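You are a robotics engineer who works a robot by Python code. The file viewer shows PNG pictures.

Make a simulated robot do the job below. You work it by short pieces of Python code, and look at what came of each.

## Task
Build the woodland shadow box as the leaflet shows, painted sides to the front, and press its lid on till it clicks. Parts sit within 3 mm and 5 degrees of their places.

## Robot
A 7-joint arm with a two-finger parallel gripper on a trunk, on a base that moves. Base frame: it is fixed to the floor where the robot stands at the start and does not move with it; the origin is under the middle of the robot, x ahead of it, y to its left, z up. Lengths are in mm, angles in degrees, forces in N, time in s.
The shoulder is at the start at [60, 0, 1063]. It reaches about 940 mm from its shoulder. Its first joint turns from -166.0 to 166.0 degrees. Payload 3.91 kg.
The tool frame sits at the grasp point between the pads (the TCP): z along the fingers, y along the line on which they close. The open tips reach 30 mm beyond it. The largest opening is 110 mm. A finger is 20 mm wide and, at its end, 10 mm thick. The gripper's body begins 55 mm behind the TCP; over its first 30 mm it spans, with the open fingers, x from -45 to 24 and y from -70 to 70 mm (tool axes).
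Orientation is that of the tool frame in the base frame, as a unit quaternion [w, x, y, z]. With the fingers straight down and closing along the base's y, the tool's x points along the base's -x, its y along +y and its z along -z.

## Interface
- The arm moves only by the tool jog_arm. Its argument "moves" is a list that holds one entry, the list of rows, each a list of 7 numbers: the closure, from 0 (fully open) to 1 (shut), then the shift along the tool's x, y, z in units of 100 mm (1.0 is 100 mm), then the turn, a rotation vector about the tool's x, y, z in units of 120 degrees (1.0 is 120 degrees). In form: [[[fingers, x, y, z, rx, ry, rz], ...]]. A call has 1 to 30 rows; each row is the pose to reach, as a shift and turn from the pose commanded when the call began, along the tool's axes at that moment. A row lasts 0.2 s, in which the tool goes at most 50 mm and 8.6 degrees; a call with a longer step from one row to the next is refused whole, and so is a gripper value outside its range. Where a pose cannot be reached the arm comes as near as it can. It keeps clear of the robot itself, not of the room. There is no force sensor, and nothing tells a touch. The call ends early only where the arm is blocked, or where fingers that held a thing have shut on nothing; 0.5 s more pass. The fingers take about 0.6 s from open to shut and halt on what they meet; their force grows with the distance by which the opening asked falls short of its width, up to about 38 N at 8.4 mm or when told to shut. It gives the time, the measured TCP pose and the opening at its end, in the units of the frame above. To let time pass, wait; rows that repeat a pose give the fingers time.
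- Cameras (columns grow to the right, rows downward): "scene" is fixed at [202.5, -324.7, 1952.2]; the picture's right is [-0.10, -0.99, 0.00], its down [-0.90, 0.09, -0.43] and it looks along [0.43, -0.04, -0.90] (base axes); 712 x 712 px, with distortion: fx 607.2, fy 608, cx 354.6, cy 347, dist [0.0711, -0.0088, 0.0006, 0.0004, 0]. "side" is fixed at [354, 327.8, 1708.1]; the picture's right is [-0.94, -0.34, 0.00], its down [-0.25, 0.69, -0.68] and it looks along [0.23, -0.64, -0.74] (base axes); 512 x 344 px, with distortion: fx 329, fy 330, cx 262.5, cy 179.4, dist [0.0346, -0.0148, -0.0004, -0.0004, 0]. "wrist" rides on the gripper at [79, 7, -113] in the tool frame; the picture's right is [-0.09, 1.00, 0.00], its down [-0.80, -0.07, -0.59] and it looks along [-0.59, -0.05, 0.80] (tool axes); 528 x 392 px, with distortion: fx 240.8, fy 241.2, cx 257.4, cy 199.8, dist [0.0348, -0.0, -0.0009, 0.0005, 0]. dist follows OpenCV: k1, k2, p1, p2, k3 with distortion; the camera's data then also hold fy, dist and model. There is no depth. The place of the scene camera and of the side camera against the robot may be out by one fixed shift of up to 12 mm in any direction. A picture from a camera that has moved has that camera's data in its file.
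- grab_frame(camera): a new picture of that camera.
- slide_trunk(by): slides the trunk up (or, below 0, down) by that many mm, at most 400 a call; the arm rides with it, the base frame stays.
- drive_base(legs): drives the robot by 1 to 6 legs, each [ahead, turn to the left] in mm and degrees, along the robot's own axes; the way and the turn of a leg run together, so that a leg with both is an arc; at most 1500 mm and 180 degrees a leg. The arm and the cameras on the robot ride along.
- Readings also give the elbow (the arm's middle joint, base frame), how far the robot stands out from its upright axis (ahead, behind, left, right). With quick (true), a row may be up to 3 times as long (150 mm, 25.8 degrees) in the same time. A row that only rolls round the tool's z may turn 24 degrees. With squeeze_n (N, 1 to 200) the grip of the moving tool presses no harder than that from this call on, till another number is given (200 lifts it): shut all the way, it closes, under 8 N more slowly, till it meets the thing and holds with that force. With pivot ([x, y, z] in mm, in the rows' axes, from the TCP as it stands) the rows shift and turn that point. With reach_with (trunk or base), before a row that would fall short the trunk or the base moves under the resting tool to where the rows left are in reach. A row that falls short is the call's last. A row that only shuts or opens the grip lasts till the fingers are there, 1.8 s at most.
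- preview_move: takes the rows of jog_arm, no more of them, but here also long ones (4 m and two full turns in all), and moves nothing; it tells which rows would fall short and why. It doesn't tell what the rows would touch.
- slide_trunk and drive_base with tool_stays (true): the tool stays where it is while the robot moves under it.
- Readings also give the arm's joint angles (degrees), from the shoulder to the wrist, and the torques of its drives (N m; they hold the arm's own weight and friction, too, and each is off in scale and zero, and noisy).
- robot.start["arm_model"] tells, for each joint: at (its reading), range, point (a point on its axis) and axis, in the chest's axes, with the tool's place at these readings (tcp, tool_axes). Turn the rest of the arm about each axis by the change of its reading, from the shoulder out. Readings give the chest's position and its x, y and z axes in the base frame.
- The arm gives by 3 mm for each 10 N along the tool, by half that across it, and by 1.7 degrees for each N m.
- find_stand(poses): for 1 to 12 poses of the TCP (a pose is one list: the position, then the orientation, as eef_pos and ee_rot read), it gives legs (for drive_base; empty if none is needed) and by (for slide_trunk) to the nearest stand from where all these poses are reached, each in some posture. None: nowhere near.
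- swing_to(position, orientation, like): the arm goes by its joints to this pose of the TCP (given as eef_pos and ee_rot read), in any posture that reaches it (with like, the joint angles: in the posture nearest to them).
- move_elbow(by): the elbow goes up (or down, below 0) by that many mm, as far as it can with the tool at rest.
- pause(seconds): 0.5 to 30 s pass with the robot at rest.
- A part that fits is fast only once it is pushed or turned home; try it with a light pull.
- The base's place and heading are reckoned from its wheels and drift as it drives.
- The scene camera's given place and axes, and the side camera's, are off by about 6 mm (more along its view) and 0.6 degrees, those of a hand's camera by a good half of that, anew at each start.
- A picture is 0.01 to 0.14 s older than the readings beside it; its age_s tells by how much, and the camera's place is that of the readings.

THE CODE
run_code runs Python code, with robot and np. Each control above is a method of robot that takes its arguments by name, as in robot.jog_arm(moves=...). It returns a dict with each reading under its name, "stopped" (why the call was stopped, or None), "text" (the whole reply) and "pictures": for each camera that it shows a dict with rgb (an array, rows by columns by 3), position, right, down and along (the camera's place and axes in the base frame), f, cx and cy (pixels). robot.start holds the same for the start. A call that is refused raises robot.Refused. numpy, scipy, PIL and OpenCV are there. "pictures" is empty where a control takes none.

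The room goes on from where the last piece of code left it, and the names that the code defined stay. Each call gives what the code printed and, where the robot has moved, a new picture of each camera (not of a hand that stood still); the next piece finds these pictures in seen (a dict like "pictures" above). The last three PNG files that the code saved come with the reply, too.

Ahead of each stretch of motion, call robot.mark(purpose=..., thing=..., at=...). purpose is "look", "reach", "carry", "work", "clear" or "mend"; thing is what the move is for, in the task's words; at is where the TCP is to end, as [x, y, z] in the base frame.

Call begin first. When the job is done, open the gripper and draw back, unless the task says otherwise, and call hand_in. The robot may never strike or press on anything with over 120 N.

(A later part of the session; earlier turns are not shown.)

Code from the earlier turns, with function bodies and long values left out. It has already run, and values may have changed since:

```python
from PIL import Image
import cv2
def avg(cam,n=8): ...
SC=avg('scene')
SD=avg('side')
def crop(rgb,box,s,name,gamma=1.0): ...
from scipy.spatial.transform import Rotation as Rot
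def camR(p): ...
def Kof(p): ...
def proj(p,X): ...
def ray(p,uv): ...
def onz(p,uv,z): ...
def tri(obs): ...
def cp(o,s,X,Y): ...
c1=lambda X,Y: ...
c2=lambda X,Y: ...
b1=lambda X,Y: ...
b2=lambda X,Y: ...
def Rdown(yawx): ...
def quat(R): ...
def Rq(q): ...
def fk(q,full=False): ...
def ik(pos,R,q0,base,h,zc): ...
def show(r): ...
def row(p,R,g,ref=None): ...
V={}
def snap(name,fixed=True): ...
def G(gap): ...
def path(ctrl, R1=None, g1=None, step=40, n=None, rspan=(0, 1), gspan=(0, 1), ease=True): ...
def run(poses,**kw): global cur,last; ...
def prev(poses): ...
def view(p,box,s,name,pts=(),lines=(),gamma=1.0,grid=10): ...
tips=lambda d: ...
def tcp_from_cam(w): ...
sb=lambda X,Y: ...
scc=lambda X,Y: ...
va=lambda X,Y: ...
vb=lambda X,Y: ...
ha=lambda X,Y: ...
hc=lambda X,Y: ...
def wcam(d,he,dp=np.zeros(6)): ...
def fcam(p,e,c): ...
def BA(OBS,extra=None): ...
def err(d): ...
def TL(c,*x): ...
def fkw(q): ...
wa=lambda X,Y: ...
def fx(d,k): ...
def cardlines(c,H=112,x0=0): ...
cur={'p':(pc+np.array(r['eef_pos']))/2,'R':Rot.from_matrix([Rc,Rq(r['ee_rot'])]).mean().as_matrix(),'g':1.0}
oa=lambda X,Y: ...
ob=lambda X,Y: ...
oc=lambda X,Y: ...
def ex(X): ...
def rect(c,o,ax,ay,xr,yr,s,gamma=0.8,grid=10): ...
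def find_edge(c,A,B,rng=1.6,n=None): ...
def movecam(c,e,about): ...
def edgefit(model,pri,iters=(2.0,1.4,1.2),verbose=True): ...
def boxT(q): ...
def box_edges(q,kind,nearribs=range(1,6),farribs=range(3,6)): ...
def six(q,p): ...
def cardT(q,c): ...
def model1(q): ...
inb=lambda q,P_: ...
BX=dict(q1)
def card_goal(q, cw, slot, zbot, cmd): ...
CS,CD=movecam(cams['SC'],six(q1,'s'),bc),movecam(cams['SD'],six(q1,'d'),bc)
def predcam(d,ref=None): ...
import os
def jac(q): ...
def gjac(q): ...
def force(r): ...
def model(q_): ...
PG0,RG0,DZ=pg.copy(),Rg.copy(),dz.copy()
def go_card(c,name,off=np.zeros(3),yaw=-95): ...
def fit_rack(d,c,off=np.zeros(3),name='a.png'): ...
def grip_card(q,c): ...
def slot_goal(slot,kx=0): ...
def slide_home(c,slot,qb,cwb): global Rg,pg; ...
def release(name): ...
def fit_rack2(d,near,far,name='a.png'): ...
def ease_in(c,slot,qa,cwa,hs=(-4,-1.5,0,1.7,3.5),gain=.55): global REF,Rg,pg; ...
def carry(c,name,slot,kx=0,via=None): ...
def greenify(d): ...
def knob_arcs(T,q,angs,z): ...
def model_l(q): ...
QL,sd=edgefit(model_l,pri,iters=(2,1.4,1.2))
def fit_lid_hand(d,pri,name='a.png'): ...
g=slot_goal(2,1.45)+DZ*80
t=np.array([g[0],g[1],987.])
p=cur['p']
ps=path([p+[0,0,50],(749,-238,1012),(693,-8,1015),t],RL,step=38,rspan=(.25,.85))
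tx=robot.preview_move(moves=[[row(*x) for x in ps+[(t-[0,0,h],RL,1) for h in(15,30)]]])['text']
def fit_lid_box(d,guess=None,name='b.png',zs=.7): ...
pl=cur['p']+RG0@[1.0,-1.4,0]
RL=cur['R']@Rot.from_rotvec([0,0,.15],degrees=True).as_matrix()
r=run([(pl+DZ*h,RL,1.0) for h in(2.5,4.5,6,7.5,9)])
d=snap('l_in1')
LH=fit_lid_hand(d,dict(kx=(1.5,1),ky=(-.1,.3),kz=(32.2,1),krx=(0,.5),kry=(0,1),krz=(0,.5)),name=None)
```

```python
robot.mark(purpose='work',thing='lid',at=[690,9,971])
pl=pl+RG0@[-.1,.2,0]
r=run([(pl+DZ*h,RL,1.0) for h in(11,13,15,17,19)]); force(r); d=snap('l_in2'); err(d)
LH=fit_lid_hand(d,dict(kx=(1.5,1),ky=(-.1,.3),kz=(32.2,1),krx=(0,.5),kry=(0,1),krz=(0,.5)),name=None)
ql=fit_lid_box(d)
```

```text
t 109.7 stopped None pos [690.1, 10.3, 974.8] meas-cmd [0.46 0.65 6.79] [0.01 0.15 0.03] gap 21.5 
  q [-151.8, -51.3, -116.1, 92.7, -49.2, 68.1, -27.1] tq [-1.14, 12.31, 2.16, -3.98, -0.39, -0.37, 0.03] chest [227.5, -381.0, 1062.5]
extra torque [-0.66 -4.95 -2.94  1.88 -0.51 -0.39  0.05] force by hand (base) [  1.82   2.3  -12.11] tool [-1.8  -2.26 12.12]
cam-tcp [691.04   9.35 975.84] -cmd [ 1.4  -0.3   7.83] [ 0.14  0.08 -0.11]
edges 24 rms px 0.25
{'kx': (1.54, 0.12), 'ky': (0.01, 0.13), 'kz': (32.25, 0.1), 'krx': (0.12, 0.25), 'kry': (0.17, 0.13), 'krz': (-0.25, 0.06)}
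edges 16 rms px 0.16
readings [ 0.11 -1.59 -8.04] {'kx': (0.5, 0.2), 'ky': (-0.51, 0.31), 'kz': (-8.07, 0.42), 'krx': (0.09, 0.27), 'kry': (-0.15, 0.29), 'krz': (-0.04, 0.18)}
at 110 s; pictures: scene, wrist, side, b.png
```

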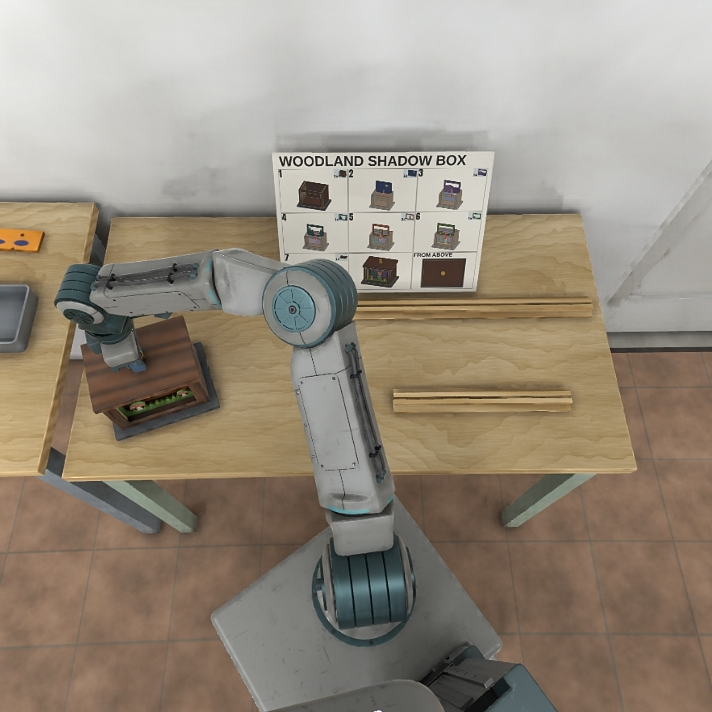

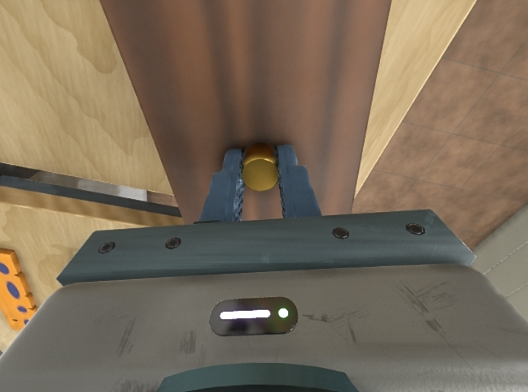

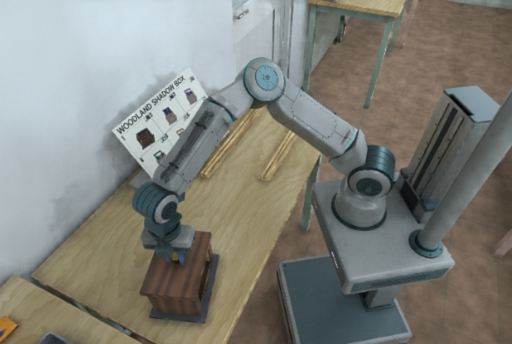

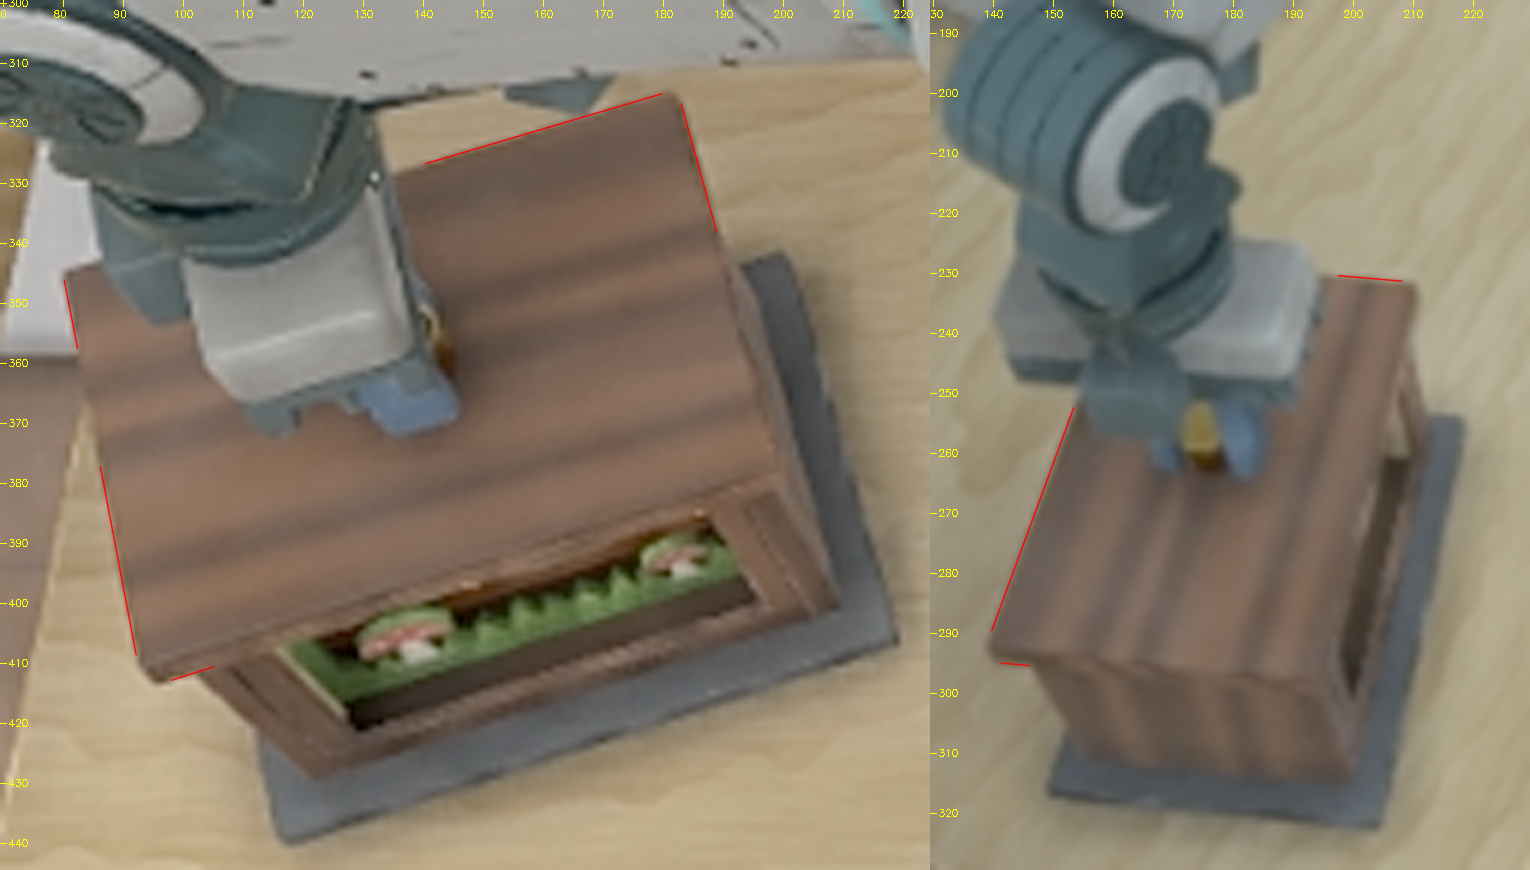

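```python
r=run([(pl+DZ*h,RL,1.0) for h in(21,23,25,26.5)]); force(r); d=snap('l_in3'); err(d); print(r['text'])
LH=fit_lid_hand(d,dict(kx=(1.5,1),ky=(-.1,.3),kz=(32.2,1),krx=(0,.5),kry=(0,1),krz=(0,.5)),name=None)
ql=fit_lid_box(d)
```

```text
t 110.6 stopped None pos [690.3, 10.6, 975.5] meas-cmd [ 0.64  0.95 14.99] [ 0.01  0.14 -0.04] gap 21.5 
  q [-151.9, -51.5, -116.2, 92.7, -49.4, 68.0, -27.0] tq [-2.6, 7.5, 0.4, -0.69, -0.32, -1.06, 0.03] chest [227.1, -382.0, 1063.0]
extra torque [-2.12 -9.79 -4.71  5.15 -0.44 -1.08  0.05] force by hand (base) [  0.08   5.09 -23.96] tool [-4.94 -1.19 23.96]
cam-tcp [689.52   9.37 974.89] -cmd [-0.14 -0.28 14.38] [ 0.1   0.1  -0.13]
t: 110.6
eef_pos: [690.3, 10.6, 975.5]
ee_rot: [-0.001, 0.788, -0.615, 0.001]
finger_gap: 21.5
joint angles: [-151.9, -51.5, -116.2, 92.7, -49.4, 68.0, -27.0]
joint torques: [-2.6, 7.5, 0.4, -0.69, -0.32, -1.06, 0.03]
elbow: [585.9, -307.4, 1284.3]
joints allow a turn about the tool's z of: [210.0, -160.0]
trunk travel left (down, up): [-508.0, 102.0]
robot x, y, heading: [228.9, -381.8, 29.8]
stands out: [655.0, 250.0, 258.0, 258.0]
chest position: [227.1, -382.0, 1063.0]
chest axes: [[0.8668, 0.4986, 0.002], [-0.4986, 0.8668, 0.0006], [-0.0015, -0.0015, 1.0]]
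edges 24 rms px 0.24
{'kx': (1.56, 0.12), 'ky': (0.02, 0.13), 'kz': (32.21, 0.09), 'krx': (0.04, 0.25), 'kry': (0.14, 0.13), 'krz': (-0.24, 0.06)}
edges 16 rms px 0.14
readings [-0.19 -0.97 -7.96] {'kx': (0.59, 0.21), 'ky': (0.26, 0.34), 'kz': (-7.47, 0.51), 'krx': (0.11, 0.28), 'kry': (-0.14, 0.28), 'krz': (-0.03, 0.18)}
at 111 s; pictures: scene, wrist, side, b.png
```

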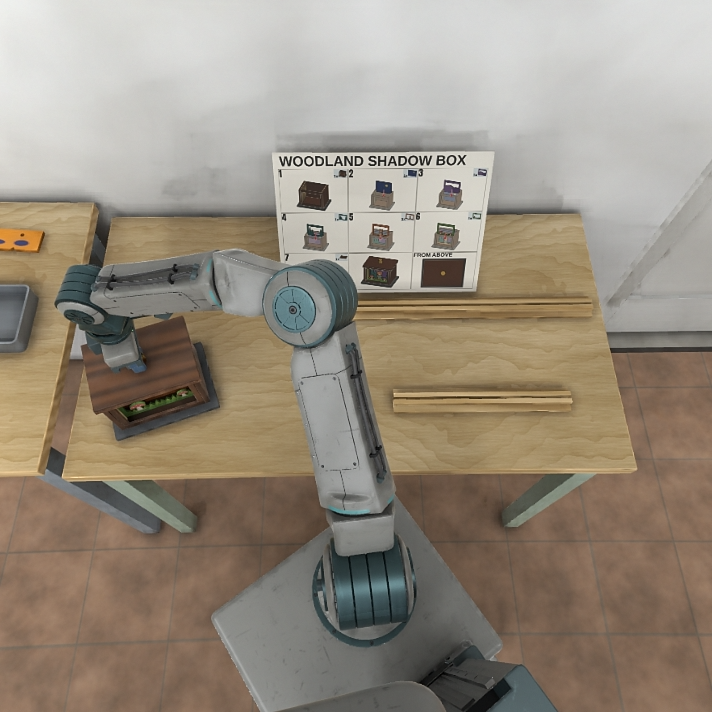

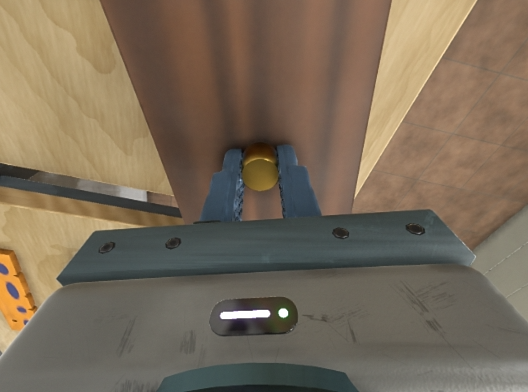

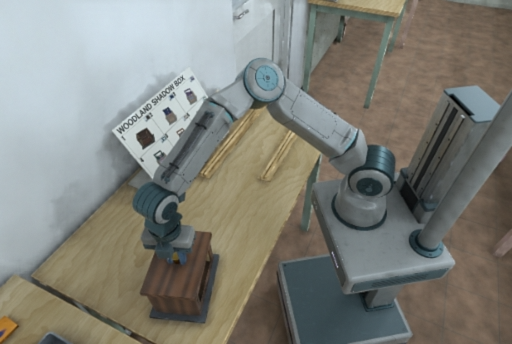

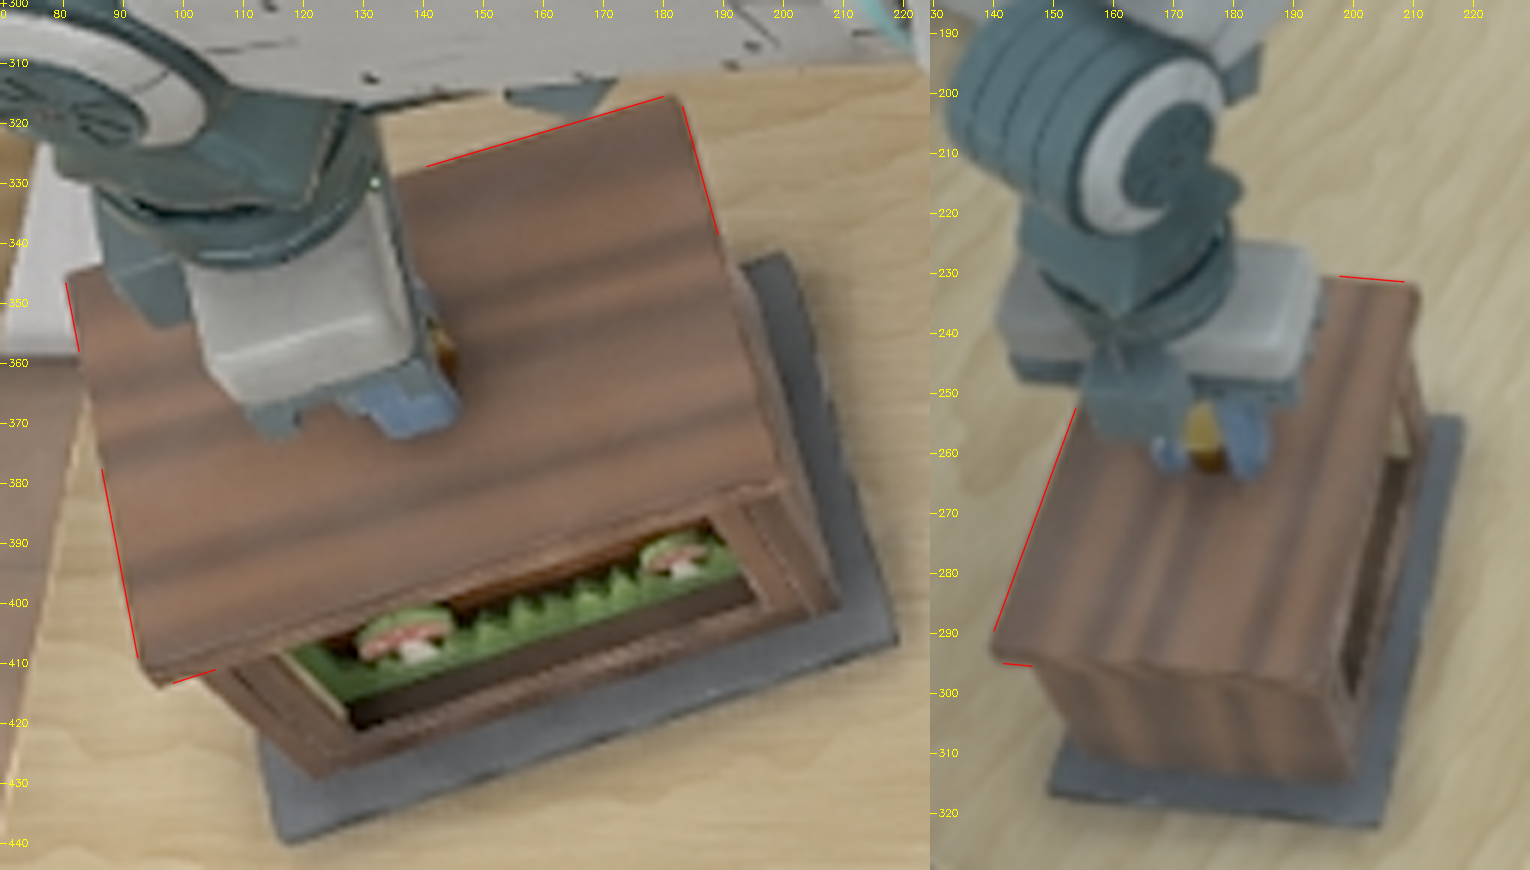

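```python
robot.mark(purpose='work',thing='lid',at=[690,9,978])
r=run([(pl+DZ*h,RL,1.0) for h in(21,15,11.5,9.5,8.3)]); force(r); d=snap('l_pull'); err(d)
LH=fit_lid_hand(d,dict(kx=(1.5,1),ky=(-.1,.3),kz=(32.2,1),krx=(0,.5),kry=(0,1),krz=(0,.5)),name=None)
ql=fit_lid_box(d)
def shift(a,b,box):
    A=a['rgb'][box[1]:box[3],box[0]:box[2]].mean(2).astype(np.float32); B=b['rgb'][box[1]:box[3],box[0]:box[2]].mean(2).astype(np.float32)
    return cv2.findTransformECC(A,B,np.eye(2,3,dtype=np.float32),cv2.MOTION_TRANSLATION,(3,100,1e-6),None,1)[1][:,2]
for k in('l_over','l_in1','l_in2','l_pull'):
    print(k,'base sc',shift(V['l_in3']['sc'],V[k]['sc'],(108,422,150,445)),'base sd',shift(V['l_in3']['sd'],V[k]['sd'],(143,308,212,328)),'lid sc',shift(V['l_in3']['sc'],V[k]['sc'],(84,400,102,418)),'wrist',shift(V['l_in3']['w'],V[k]['w'],(0,240,38,310)))
```

```text
t 112.3 stopped None pos [690.0, 10.9, 979.2] meas-cmd [0.38 1.25 0.49] [0.01 0.15 0.03] gap 21.5 
  q [-151.5, -51.0, -115.5, 92.6, -49.0, 68.6, -27.3] tq [0.14, 18.08, 5.32, -6.34, -0.09, 0.06, -0.07] chest [227.5, -380.9, 1062.1]
extra torque [ 0.62  0.91  0.22 -0.44 -0.21  0.04 -0.05] force by hand (base) [ 0.48 -0.74  1.87] tool [ 0.83 -0.3  -1.87]
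cam-tcp [689.97  10.1  979.76] -cmd [0.36 0.45 1.06] [ 0.01  0.08 -0.14]
edges 24 rms px 0.25
{'kx': (1.53, 0.12), 'ky': (0.03, 0.13), 'kz': (32.23, 0.1), 'krx': (0.02, 0.25), 'kry': (0.19, 0.14), 'krz': (-0.27, 0.06)}
edges 16 rms px 0.13
readings [ -0.7   -1.18 -12.22] {'kx': (0.32, 0.2), 'ky': (-1.16, 0.32), 'kz': (-13.13, 0.47), 'krx': (0.08, 0.26), 'kry': (-0.12, 0.27), 'krz': (-0.01, 0.18)}
Traceback (most recent call last):
  File "code64", line 10, in <module>
    print(k,'base sc',shift(V['l_in3']['sc'],V[k]['sc'],(108,422,150,445)),'base sd',shift(V['l_in3']['sd'],V[k]['sd'],(143,308,212,328)),'lid sc',shift(V['l_in3']['sc'],V[k]['sc'],(84,400,102,418)),'wrist',shift(V['l_in3']['w'],V[k]['w'],(0,240,38,310)))
                                                                                                                                                                                                               ~~~~~^^^^^^^^^^^^^^^^^^^^^^^^^^^^^^^^^^^^^^^^^^
  File "code64", line 8, in shift
    return cv2.findTransformECC(A,B,np.eye(2,3,dtype=np.float32),cv2.MOTION_TRANSLATION,(3,100,1e-6),None,1)[1][:,2]
           ~~~~~~~~~~~~~~~~~~~~^^^^^^^^^^^^^^^^^^^^^^^^^^^^^^^^^^^^^^^^^^^^^^^^^^^^^^^^^^^^^^^^^^^^^^^^^^^^^
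cv2.error: OpenCV(4.12.0) /io/opencv/modules/video/src/ecc.cpp:589: error: (-7:Iterations do not converge) The algorithm stopped before its convergence. The correlation is going to be minimized. Images may be uncorrelated or non-overlapped in function 'findTransformECC'
at 112 s; pictures: scene, wrist, side, b.png
```

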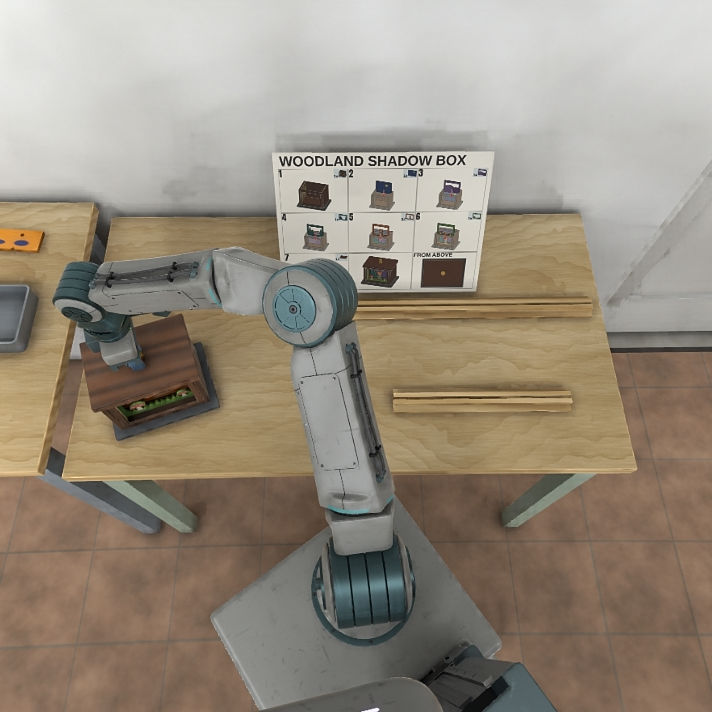

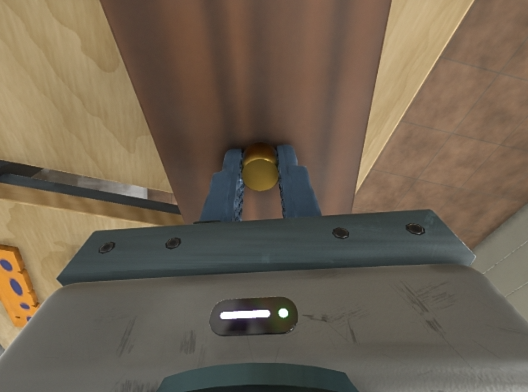

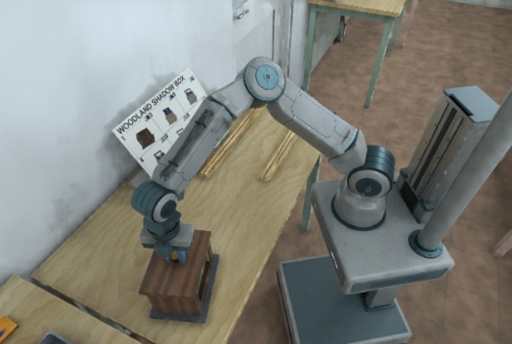

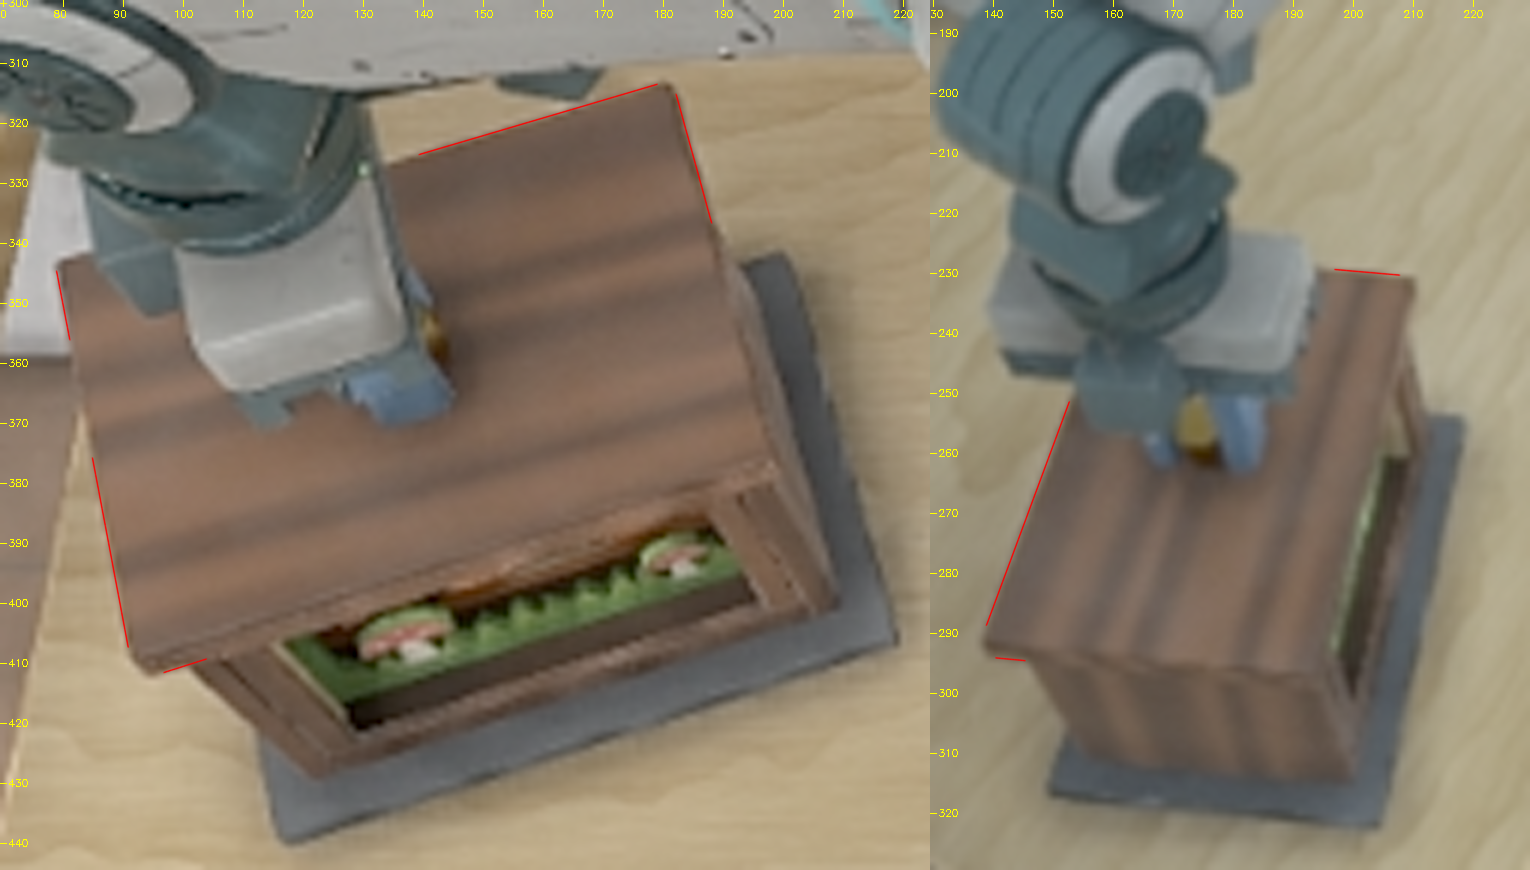

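```python
robot.mark(purpose='work',thing='lid',at=[690,9,973])
pl=pl+RG0@[.5,.4,0]
r=run([(pl+DZ*h,RL,1.0) for h in(2,-6,-9,-4,2,5.5,8,10,12,14)]); force(r); d=snap('l_in4'); err(d)
LH=fit_lid_hand(d,dict(kx=(1.5,1),ky=(-.1,.3),kz=(32.2,1),krx=(0,.5),kry=(0,1),krz=(0,.5)),name=None)
ql=fit_lid_box(d)
```

```text
t 114.4 stopped None pos [690.3, 10.5, 975.5] meas-cmd [0.93 1.44 2.5 ] [0.01 0.15 0.03] gap 21.5 
  q [-151.5, -51.5, -115.6, 92.8, -49.6, 68.3, -26.9] tq [-0.15, 15.52, 4.17, -6.07, -0.38, -0.37, 0.0] chest [227.0, -381.1, 1062.3]
extra torque [ 0.33 -1.71 -0.96 -0.24 -0.5  -0.39  0.02] force by hand (base) [ 2.65  1.77 -3.98] tool [-1.08 -2.98  4.  ]
cam-tcp [690.    10.81 975.36] -cmd [0.64 1.75 2.35] [ 0.07  0.11 -0.05]
edges 24 rms px 0.23
{'kx': (1.54, 0.12), 'ky': (0.03, 0.13), 'kz': (32.21, 0.09), 'krx': (0.04, 0.24), 'kry': (0.14, 0.13), 'krz': (-0.25, 0.06)}
edges 16 rms px 0.16
readings [-0.8  -1.37 -8.19] {'kx': (0.51, 0.2), 'ky': (-0.65, 0.3), 'kz': (-8.21, 0.42), 'krx': (0.08, 0.26), 'kry': (-0.12, 0.28), 'krz': (-0.05, 0.18)}
at 114 s; pictures: scene, wrist, side, b.png
```

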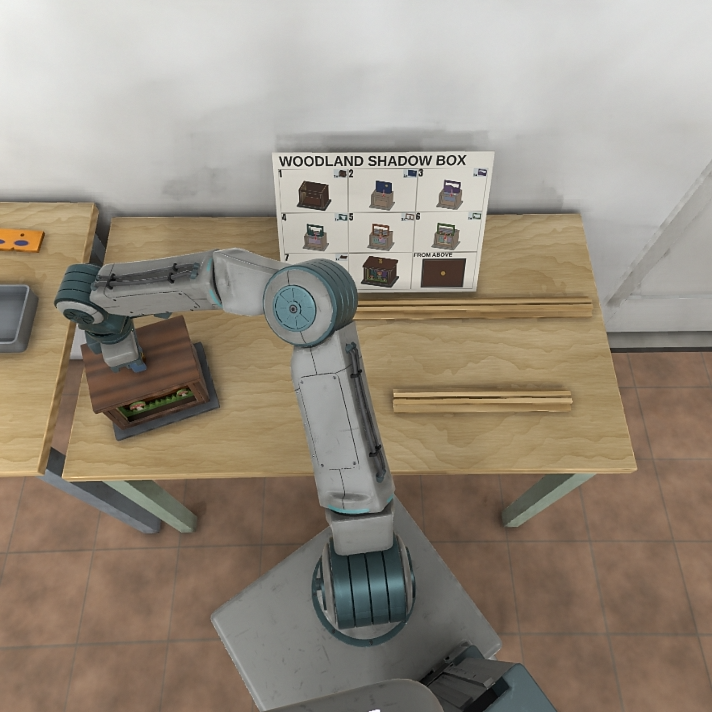

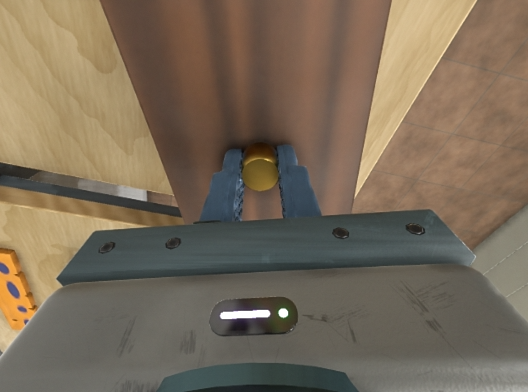

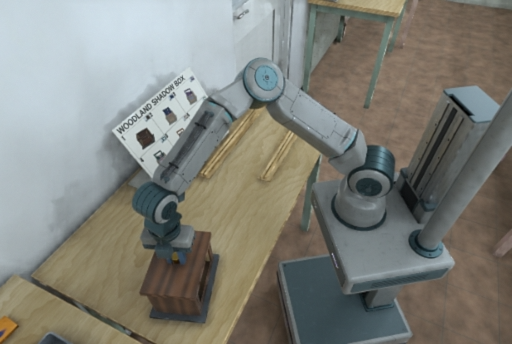

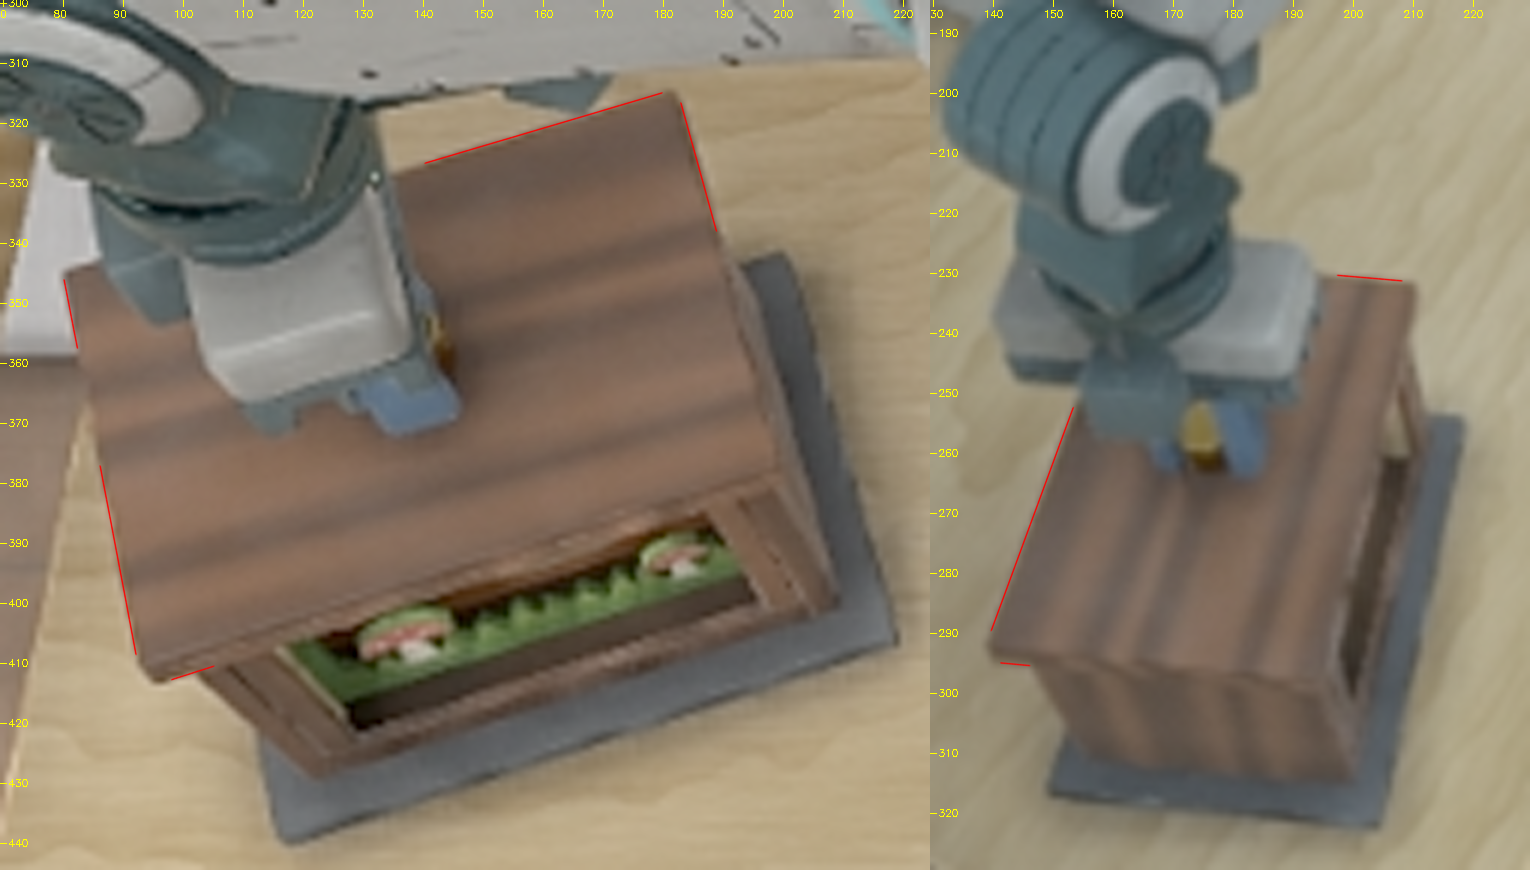

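```python
def shift(a,b,box):
    A=a['rgb'][box[1]:box[3],box[0]:box[2]].mean(2).astype(np.float32); B=b['rgb'][box[1]:box[3],box[0]:box[2]].mean(2).astype(np.float32)
    try: return cv2.findTransformECC(A,B,np.eye(2,3,dtype=np.float32),cv2.MOTION_TRANSLATION,(3,100,1e-6),None,3)[1][:,2]
    except cv2.error: return None
def cmp(*ks):
    for k in ks: print(k,'base sc',shift(V['l_in3']['sc'],V[k]['sc'],(108,422,150,445)),'lid sc',shift(V['l_in3']['sc'],V[k]['sc'],(172,314,190,330)),'lid sd',shift(V['l_in3']['sd'],V[k]['sd'],(134,275,146,299)),'wrist',shift(V['l_in3']['w'],V[k]['w'],(0,240,34,305)))
def lidstep(hs,name,pic=None):
    global LH,r,d
    r=run([(pl+DZ*h,RL,1.0) for h in hs]); F=force(r); d=snap(name); err(d)
    LH=fit_lid_hand(d,dict(kx=(1.5,1),ky=(-.1,.3),kz=(32.2,1),krx=(0,.5),kry=(0,1),krz=(0,.5)),name=None)
    q=fit_lid_box(d); cmp(name); return F,q
cmp('l_in1','l_in2','l_pull','l_in4')
F,ql=lidstep((17,20,23,26,29,32,34),'l_in5')
```

```text
l_in1 base sc [-0.02  0.01] lid sc [-0.71 -1.03] lid sd [-0.11 -0.34] wrist [ 1.23 -1.42]
l_in2 base sc [0.   0.01] lid sc [-0.23 -0.56] lid sd [-0.14 -0.07] wrist [ 0.67 -0.54]
l_pull base sc [0.03 0.01] lid sc [-1.15 -2.09] lid sd [-1.1  -0.88] wrist None
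l_in4 base sc [0.03 0.  ] lid sc [-0.3  -0.71] lid sd [-0.08 -0.26] wrist [ 0.71 -0.69]
t 116.0 stopped None pos [690.0, 9.2, 973.9] meas-cmd [ 0.59  0.13 20.9 ] [ 0.12 -0.09  0.03] gap 21.5 
  q [-151.8, -52.0, -115.7, 92.6, -50.0, 68.3, -26.7] tq [-3.91, 0.82, -3.22, 5.2, 0.27, -0.6, 0.01] chest [227.0, -383.2, 1062.7]
extra torque [ -3.44 -16.51  -8.38  10.98   0.15  -0.62   0.03] force by hand (base) [ -5.4    3.41 -39.62] tool [-4.66  4.61 39.59]
cam-tcp [689.07  10.71 974.58] -cmd [-0.34  1.64 21.58] [ 0.18 -0.   -0.01]
edges 24 rms px 0.25
{'kx': (1.55, 0.12), 'ky': (0.03, 0.14), 'kz': (32.07, 0.09), 'krx': (-0.12, 0.26), 'kry': (0.17, 0.13), 'krz': (-0.25, 0.06)}
edges 16 rms px 0.15
readings [-0.29 -0.74 -7.14] {'kx': (0.58, 0.2), 'ky': (0.06, 0.32), 'kz': (-7.21, 0.43), 'krx': (0.15, 0.29), 'kry': (-0.14, 0.28), 'krz': (-0.05, 0.18)}
l_in5 base sc [0.04 0.01] lid sc [-0.01 -0.06] lid sd [-0.01 -0.04] wrist [ 0.71 -0.72]
at 116 s; pictures: scene, wrist, side, b.png
```

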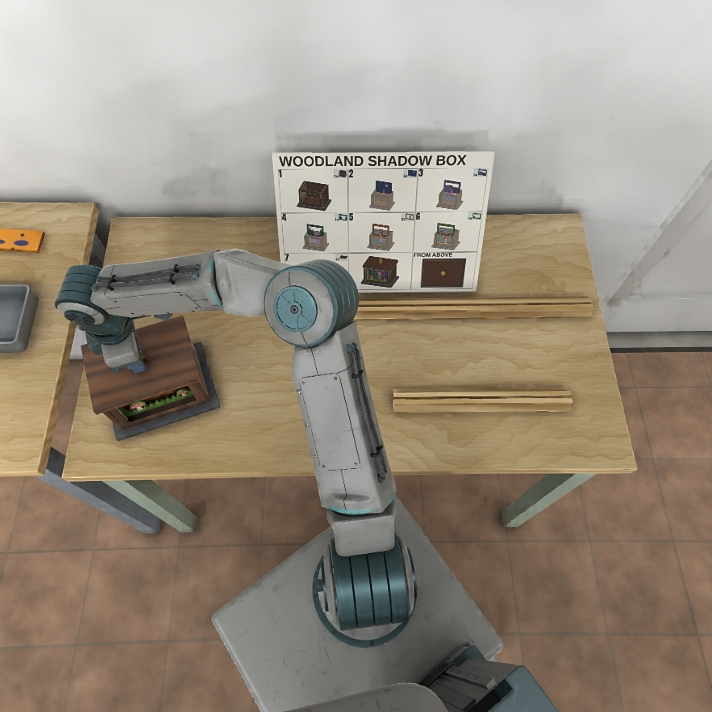

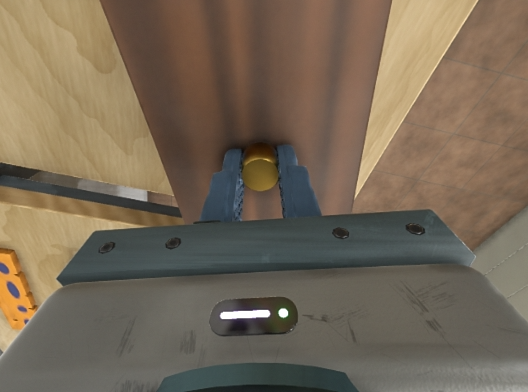

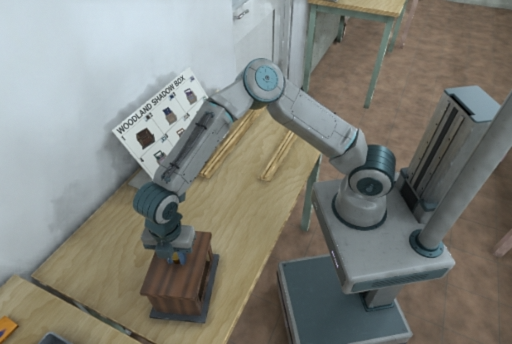

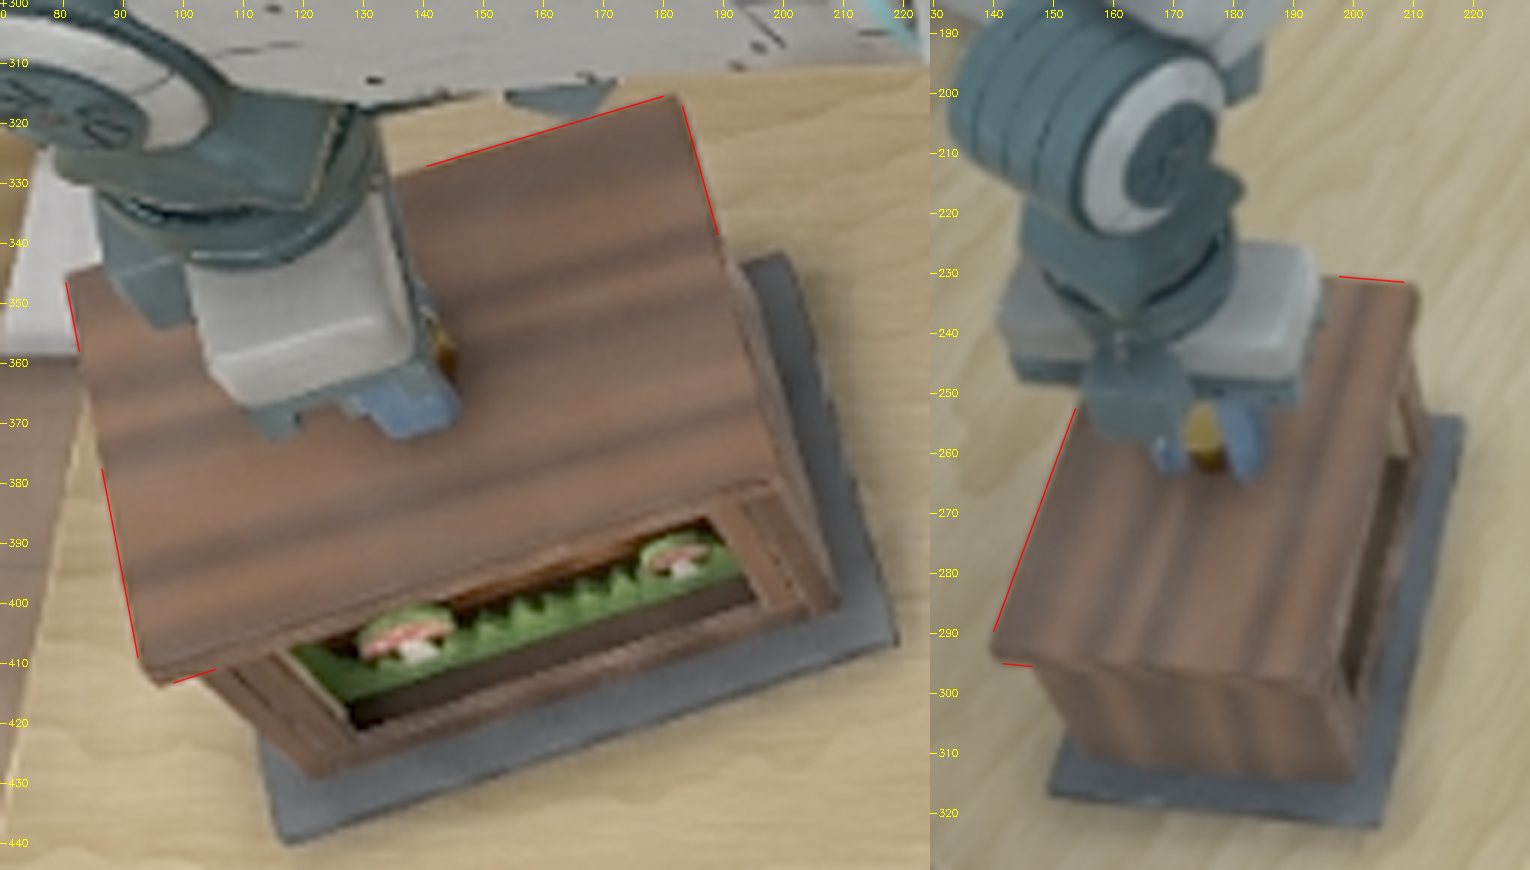

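```python
F,ql=lidstep((31,27,23,19.5,17,15.5),'l_off1')
os.remove('b.png')
```

```text
t 117.4 stopped None pos [690.0, 9.2, 973.8] meas-cmd [0.63 0.14 2.3 ] [0.01 0.15 0.03] gap 21.5 
  q [-151.7, -51.0, -116.3, 93.1, -49.1, 67.7, -27.1] tq [-0.06, 16.27, 4.35, -4.94, -0.02, -0.15, 0.0] chest [228.8, -381.6, 1062.5]
extra torque [ 0.42 -0.93 -0.72  0.94 -0.14 -0.17  0.02] force by hand (base) [-0.2  -0.3  -2.81] tool [0.24 0.28 2.81]
cam-tcp [689.43   9.35 974.74] -cmd [0.06 0.28 3.23] [ 0.14  0.06 -0.09]
edges 24 rms px 0.23
{'kx': (1.53, 0.12), 'ky': (0.01, 0.14), 'kz': (32.05, 0.1), 'krx': (-0.03, 0.25), 'kry': (0.18, 0.13), 'krz': (-0.25, 0.06)}
edges 16 rms px 0.14
readings [ 0.43 -0.63 -7.19] {'kx': (0.59, 0.2), 'ky': (0.07, 0.31), 'kz': (-7.26, 0.43), 'krx': (0.13, 0.28), 'kry': (-0.16, 0.29), 'krz': (-0.05, 0.18)}
l_off1 base sc [0.03 0.01] lid sc [-0.07 -0.09] lid sd [-0.02 -0.03] wrist [ 0.04 -0.2 ]
at 117 s; pictures: scene, wrist, side
```

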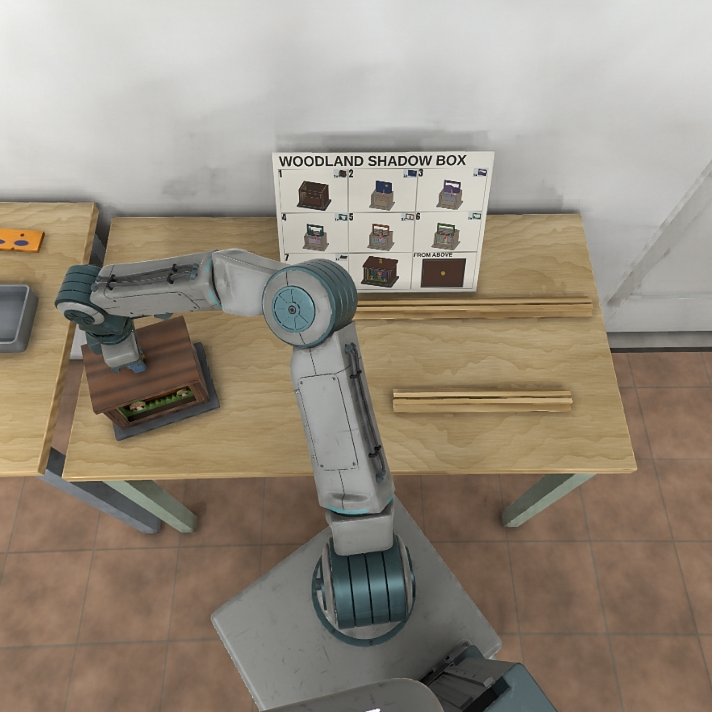

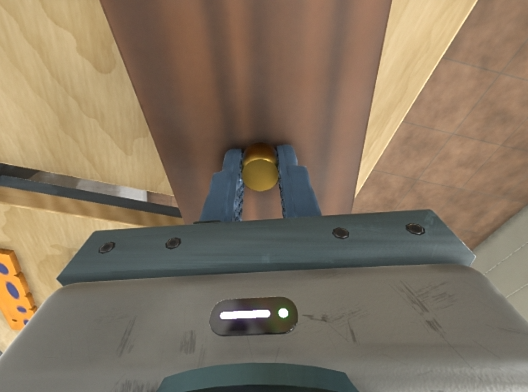

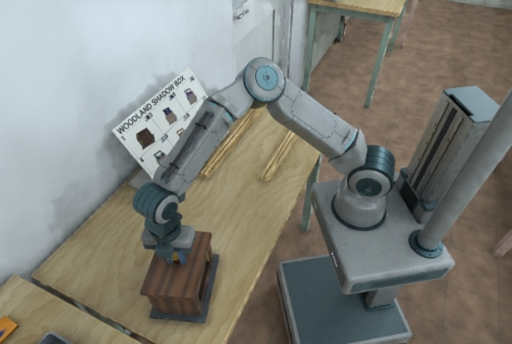

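```python
F,ql=lidstep((14.3,13.2,12.2),'l_off2')
os.remove('b.png')
```

```text
t 118.3 stopped None pos [690.1, 9.2, 973.8] meas-cmd [ 0.74  0.14 -1.  ] [0.01 0.15 0.03] gap 21.5 
  q [-151.6, -51.0, -116.2, 93.1, -49.0, 67.7, -27.1] tq [1.57, 19.48, 5.8, -8.1, -0.42, -0.06, -0.02] chest [229.0, -381.2, 1062.7]
extra torque [ 2.05  2.29  0.73 -2.22 -0.54 -0.08  0.  ] force by hand (base) [ 3.08 -0.84  5.46] tool [ 1.57 -2.81 -5.44]
cam-tcp [689.55   9.32 974.72] -cmd [ 0.19  0.25 -0.08] [ 0.12  0.11 -0.09]
edges 24 rms px 0.24
{'kx': (1.54, 0.12), 'ky': (-0.01, 0.14), 'kz': (32.05, 0.1), 'krx': (-0.02, 0.26), 'kry': (0.17, 0.13), 'krz': (-0.24, 0.06)}
edges 16 rms px 0.15
readings [ 0.47 -0.75 -7.18] {'kx': (0.58, 0.2), 'ky': (0.05, 0.31), 'kz': (-7.22, 0.43), 'krx': (0.12, 0.28), 'kry': (-0.17, 0.29), 'krz': (-0.03, 0.19)}
l_off2 base sc [0.03 0.01] lid sc [-0.03 -0.04] lid sd [-0.   -0.05] wrist [-0.21  0.05]
at 118 s; pictures: scene, wrist, side
```

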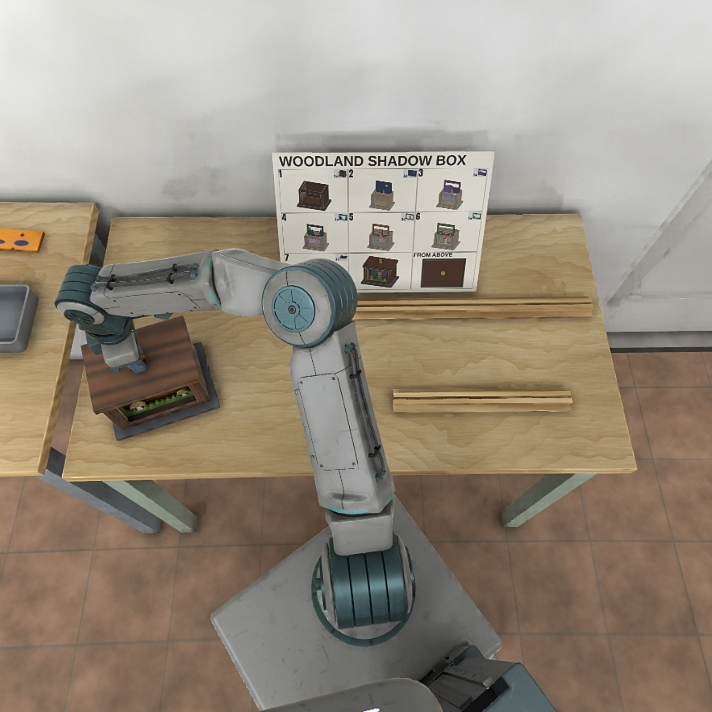

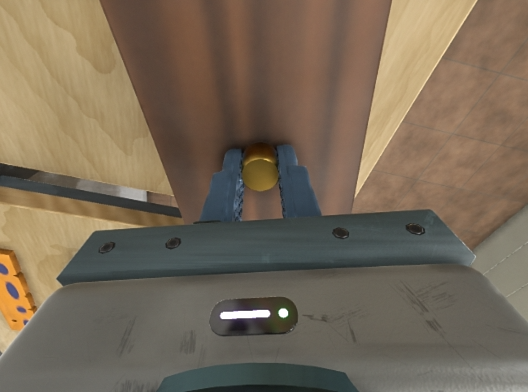

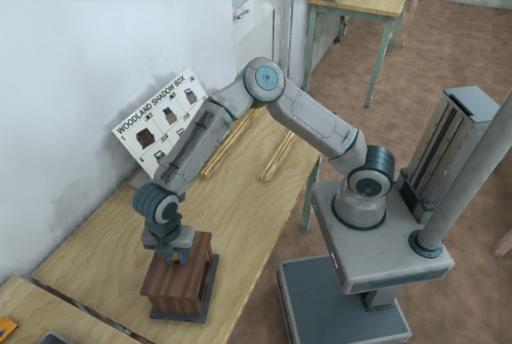

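```python
robot.mark(purpose='clear',thing='lid',at=[660,-110,1100])
p=pl+DZ*14
r=run([(p,RL,G(30)),(p,RL,G(55))])
if r['finger_gap']>45:
    r=run(path([p+[0,0,45],p+[0,0,95],(660,-110,1100)],None,0.0,step=40,gspan=(.1,.7)))
d=snap('end')
c3=dict(CS,rgb=d['sc']['rgb']); c4=dict(CD,rgb=d['sd']['rgb'])
cmp('end')
ql=fit_lid_box(d,guess=np.array([.5,0,-7.5]),zs=1.5)
print('box vs start',shift(SC,d['sc'],(108,422,150,445)),shift(SD,d['sd'],(143,308,212,328)))
print('racks vs start',shift(SC,d['sc'],(386,400,402,418)),shift(SC,d['sc'],(580,306,600,324)),'leaflet',shift(SC,d['sc'],(470,145,500,185)))
```

```text
t 118.8 stopped None pos [690.9, 9.1, 975.0] meas-cmd [1.53 0.04 2.  ] [0.08 0.24 0.03] gap 54.8 
  q [-151.6, -51.2, -116.2, 92.9, -49.1, 67.8, -27.3] tq [-1.82, 16.24, 4.63, -5.82, 0.14, 0.03, -0.03] chest [229.1, -381.5, 1062.9]
t 120.9 stopped None pos [660.9, -110.3, 1100.9] meas-cmd [ 0.9 -0.3  0.9] [ 0.14 -0.25  0.12] gap 109.7 
  q [-123.6, -34.6, -97.8, 104.1, -36.2, 73.6, -38.6] tq [-1.01, 10.91, 4.01, -7.64, 0.1, 0.09, 0.0] chest [229.2, -381.3, 1062.5]
end base sc [ 0.01 -0.01] lid sc None lid sd [-0.02  0.02] wrist [-13.5  -35.72]
edges 11 rms px 0.06
readings [ 0.5  0.  -7.5] {'kx': (0.43, 0.21), 'ky': (0.21, 0.34), 'kz': (-7.15, 0.51), 'krx': (0.12, 0.27), 'kry': (-0.11, 0.28), 'krz': (-0.01, 0.19)}
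box vs start [ 0.51 -0.24] [ 0.38 -0.39]
racks vs start [ 1.28 -1.7 ] [-0.1  -0.08] leaflet [-0.01  0.01]
at 121 s; pictures: scene, wrist, side, b.png
```

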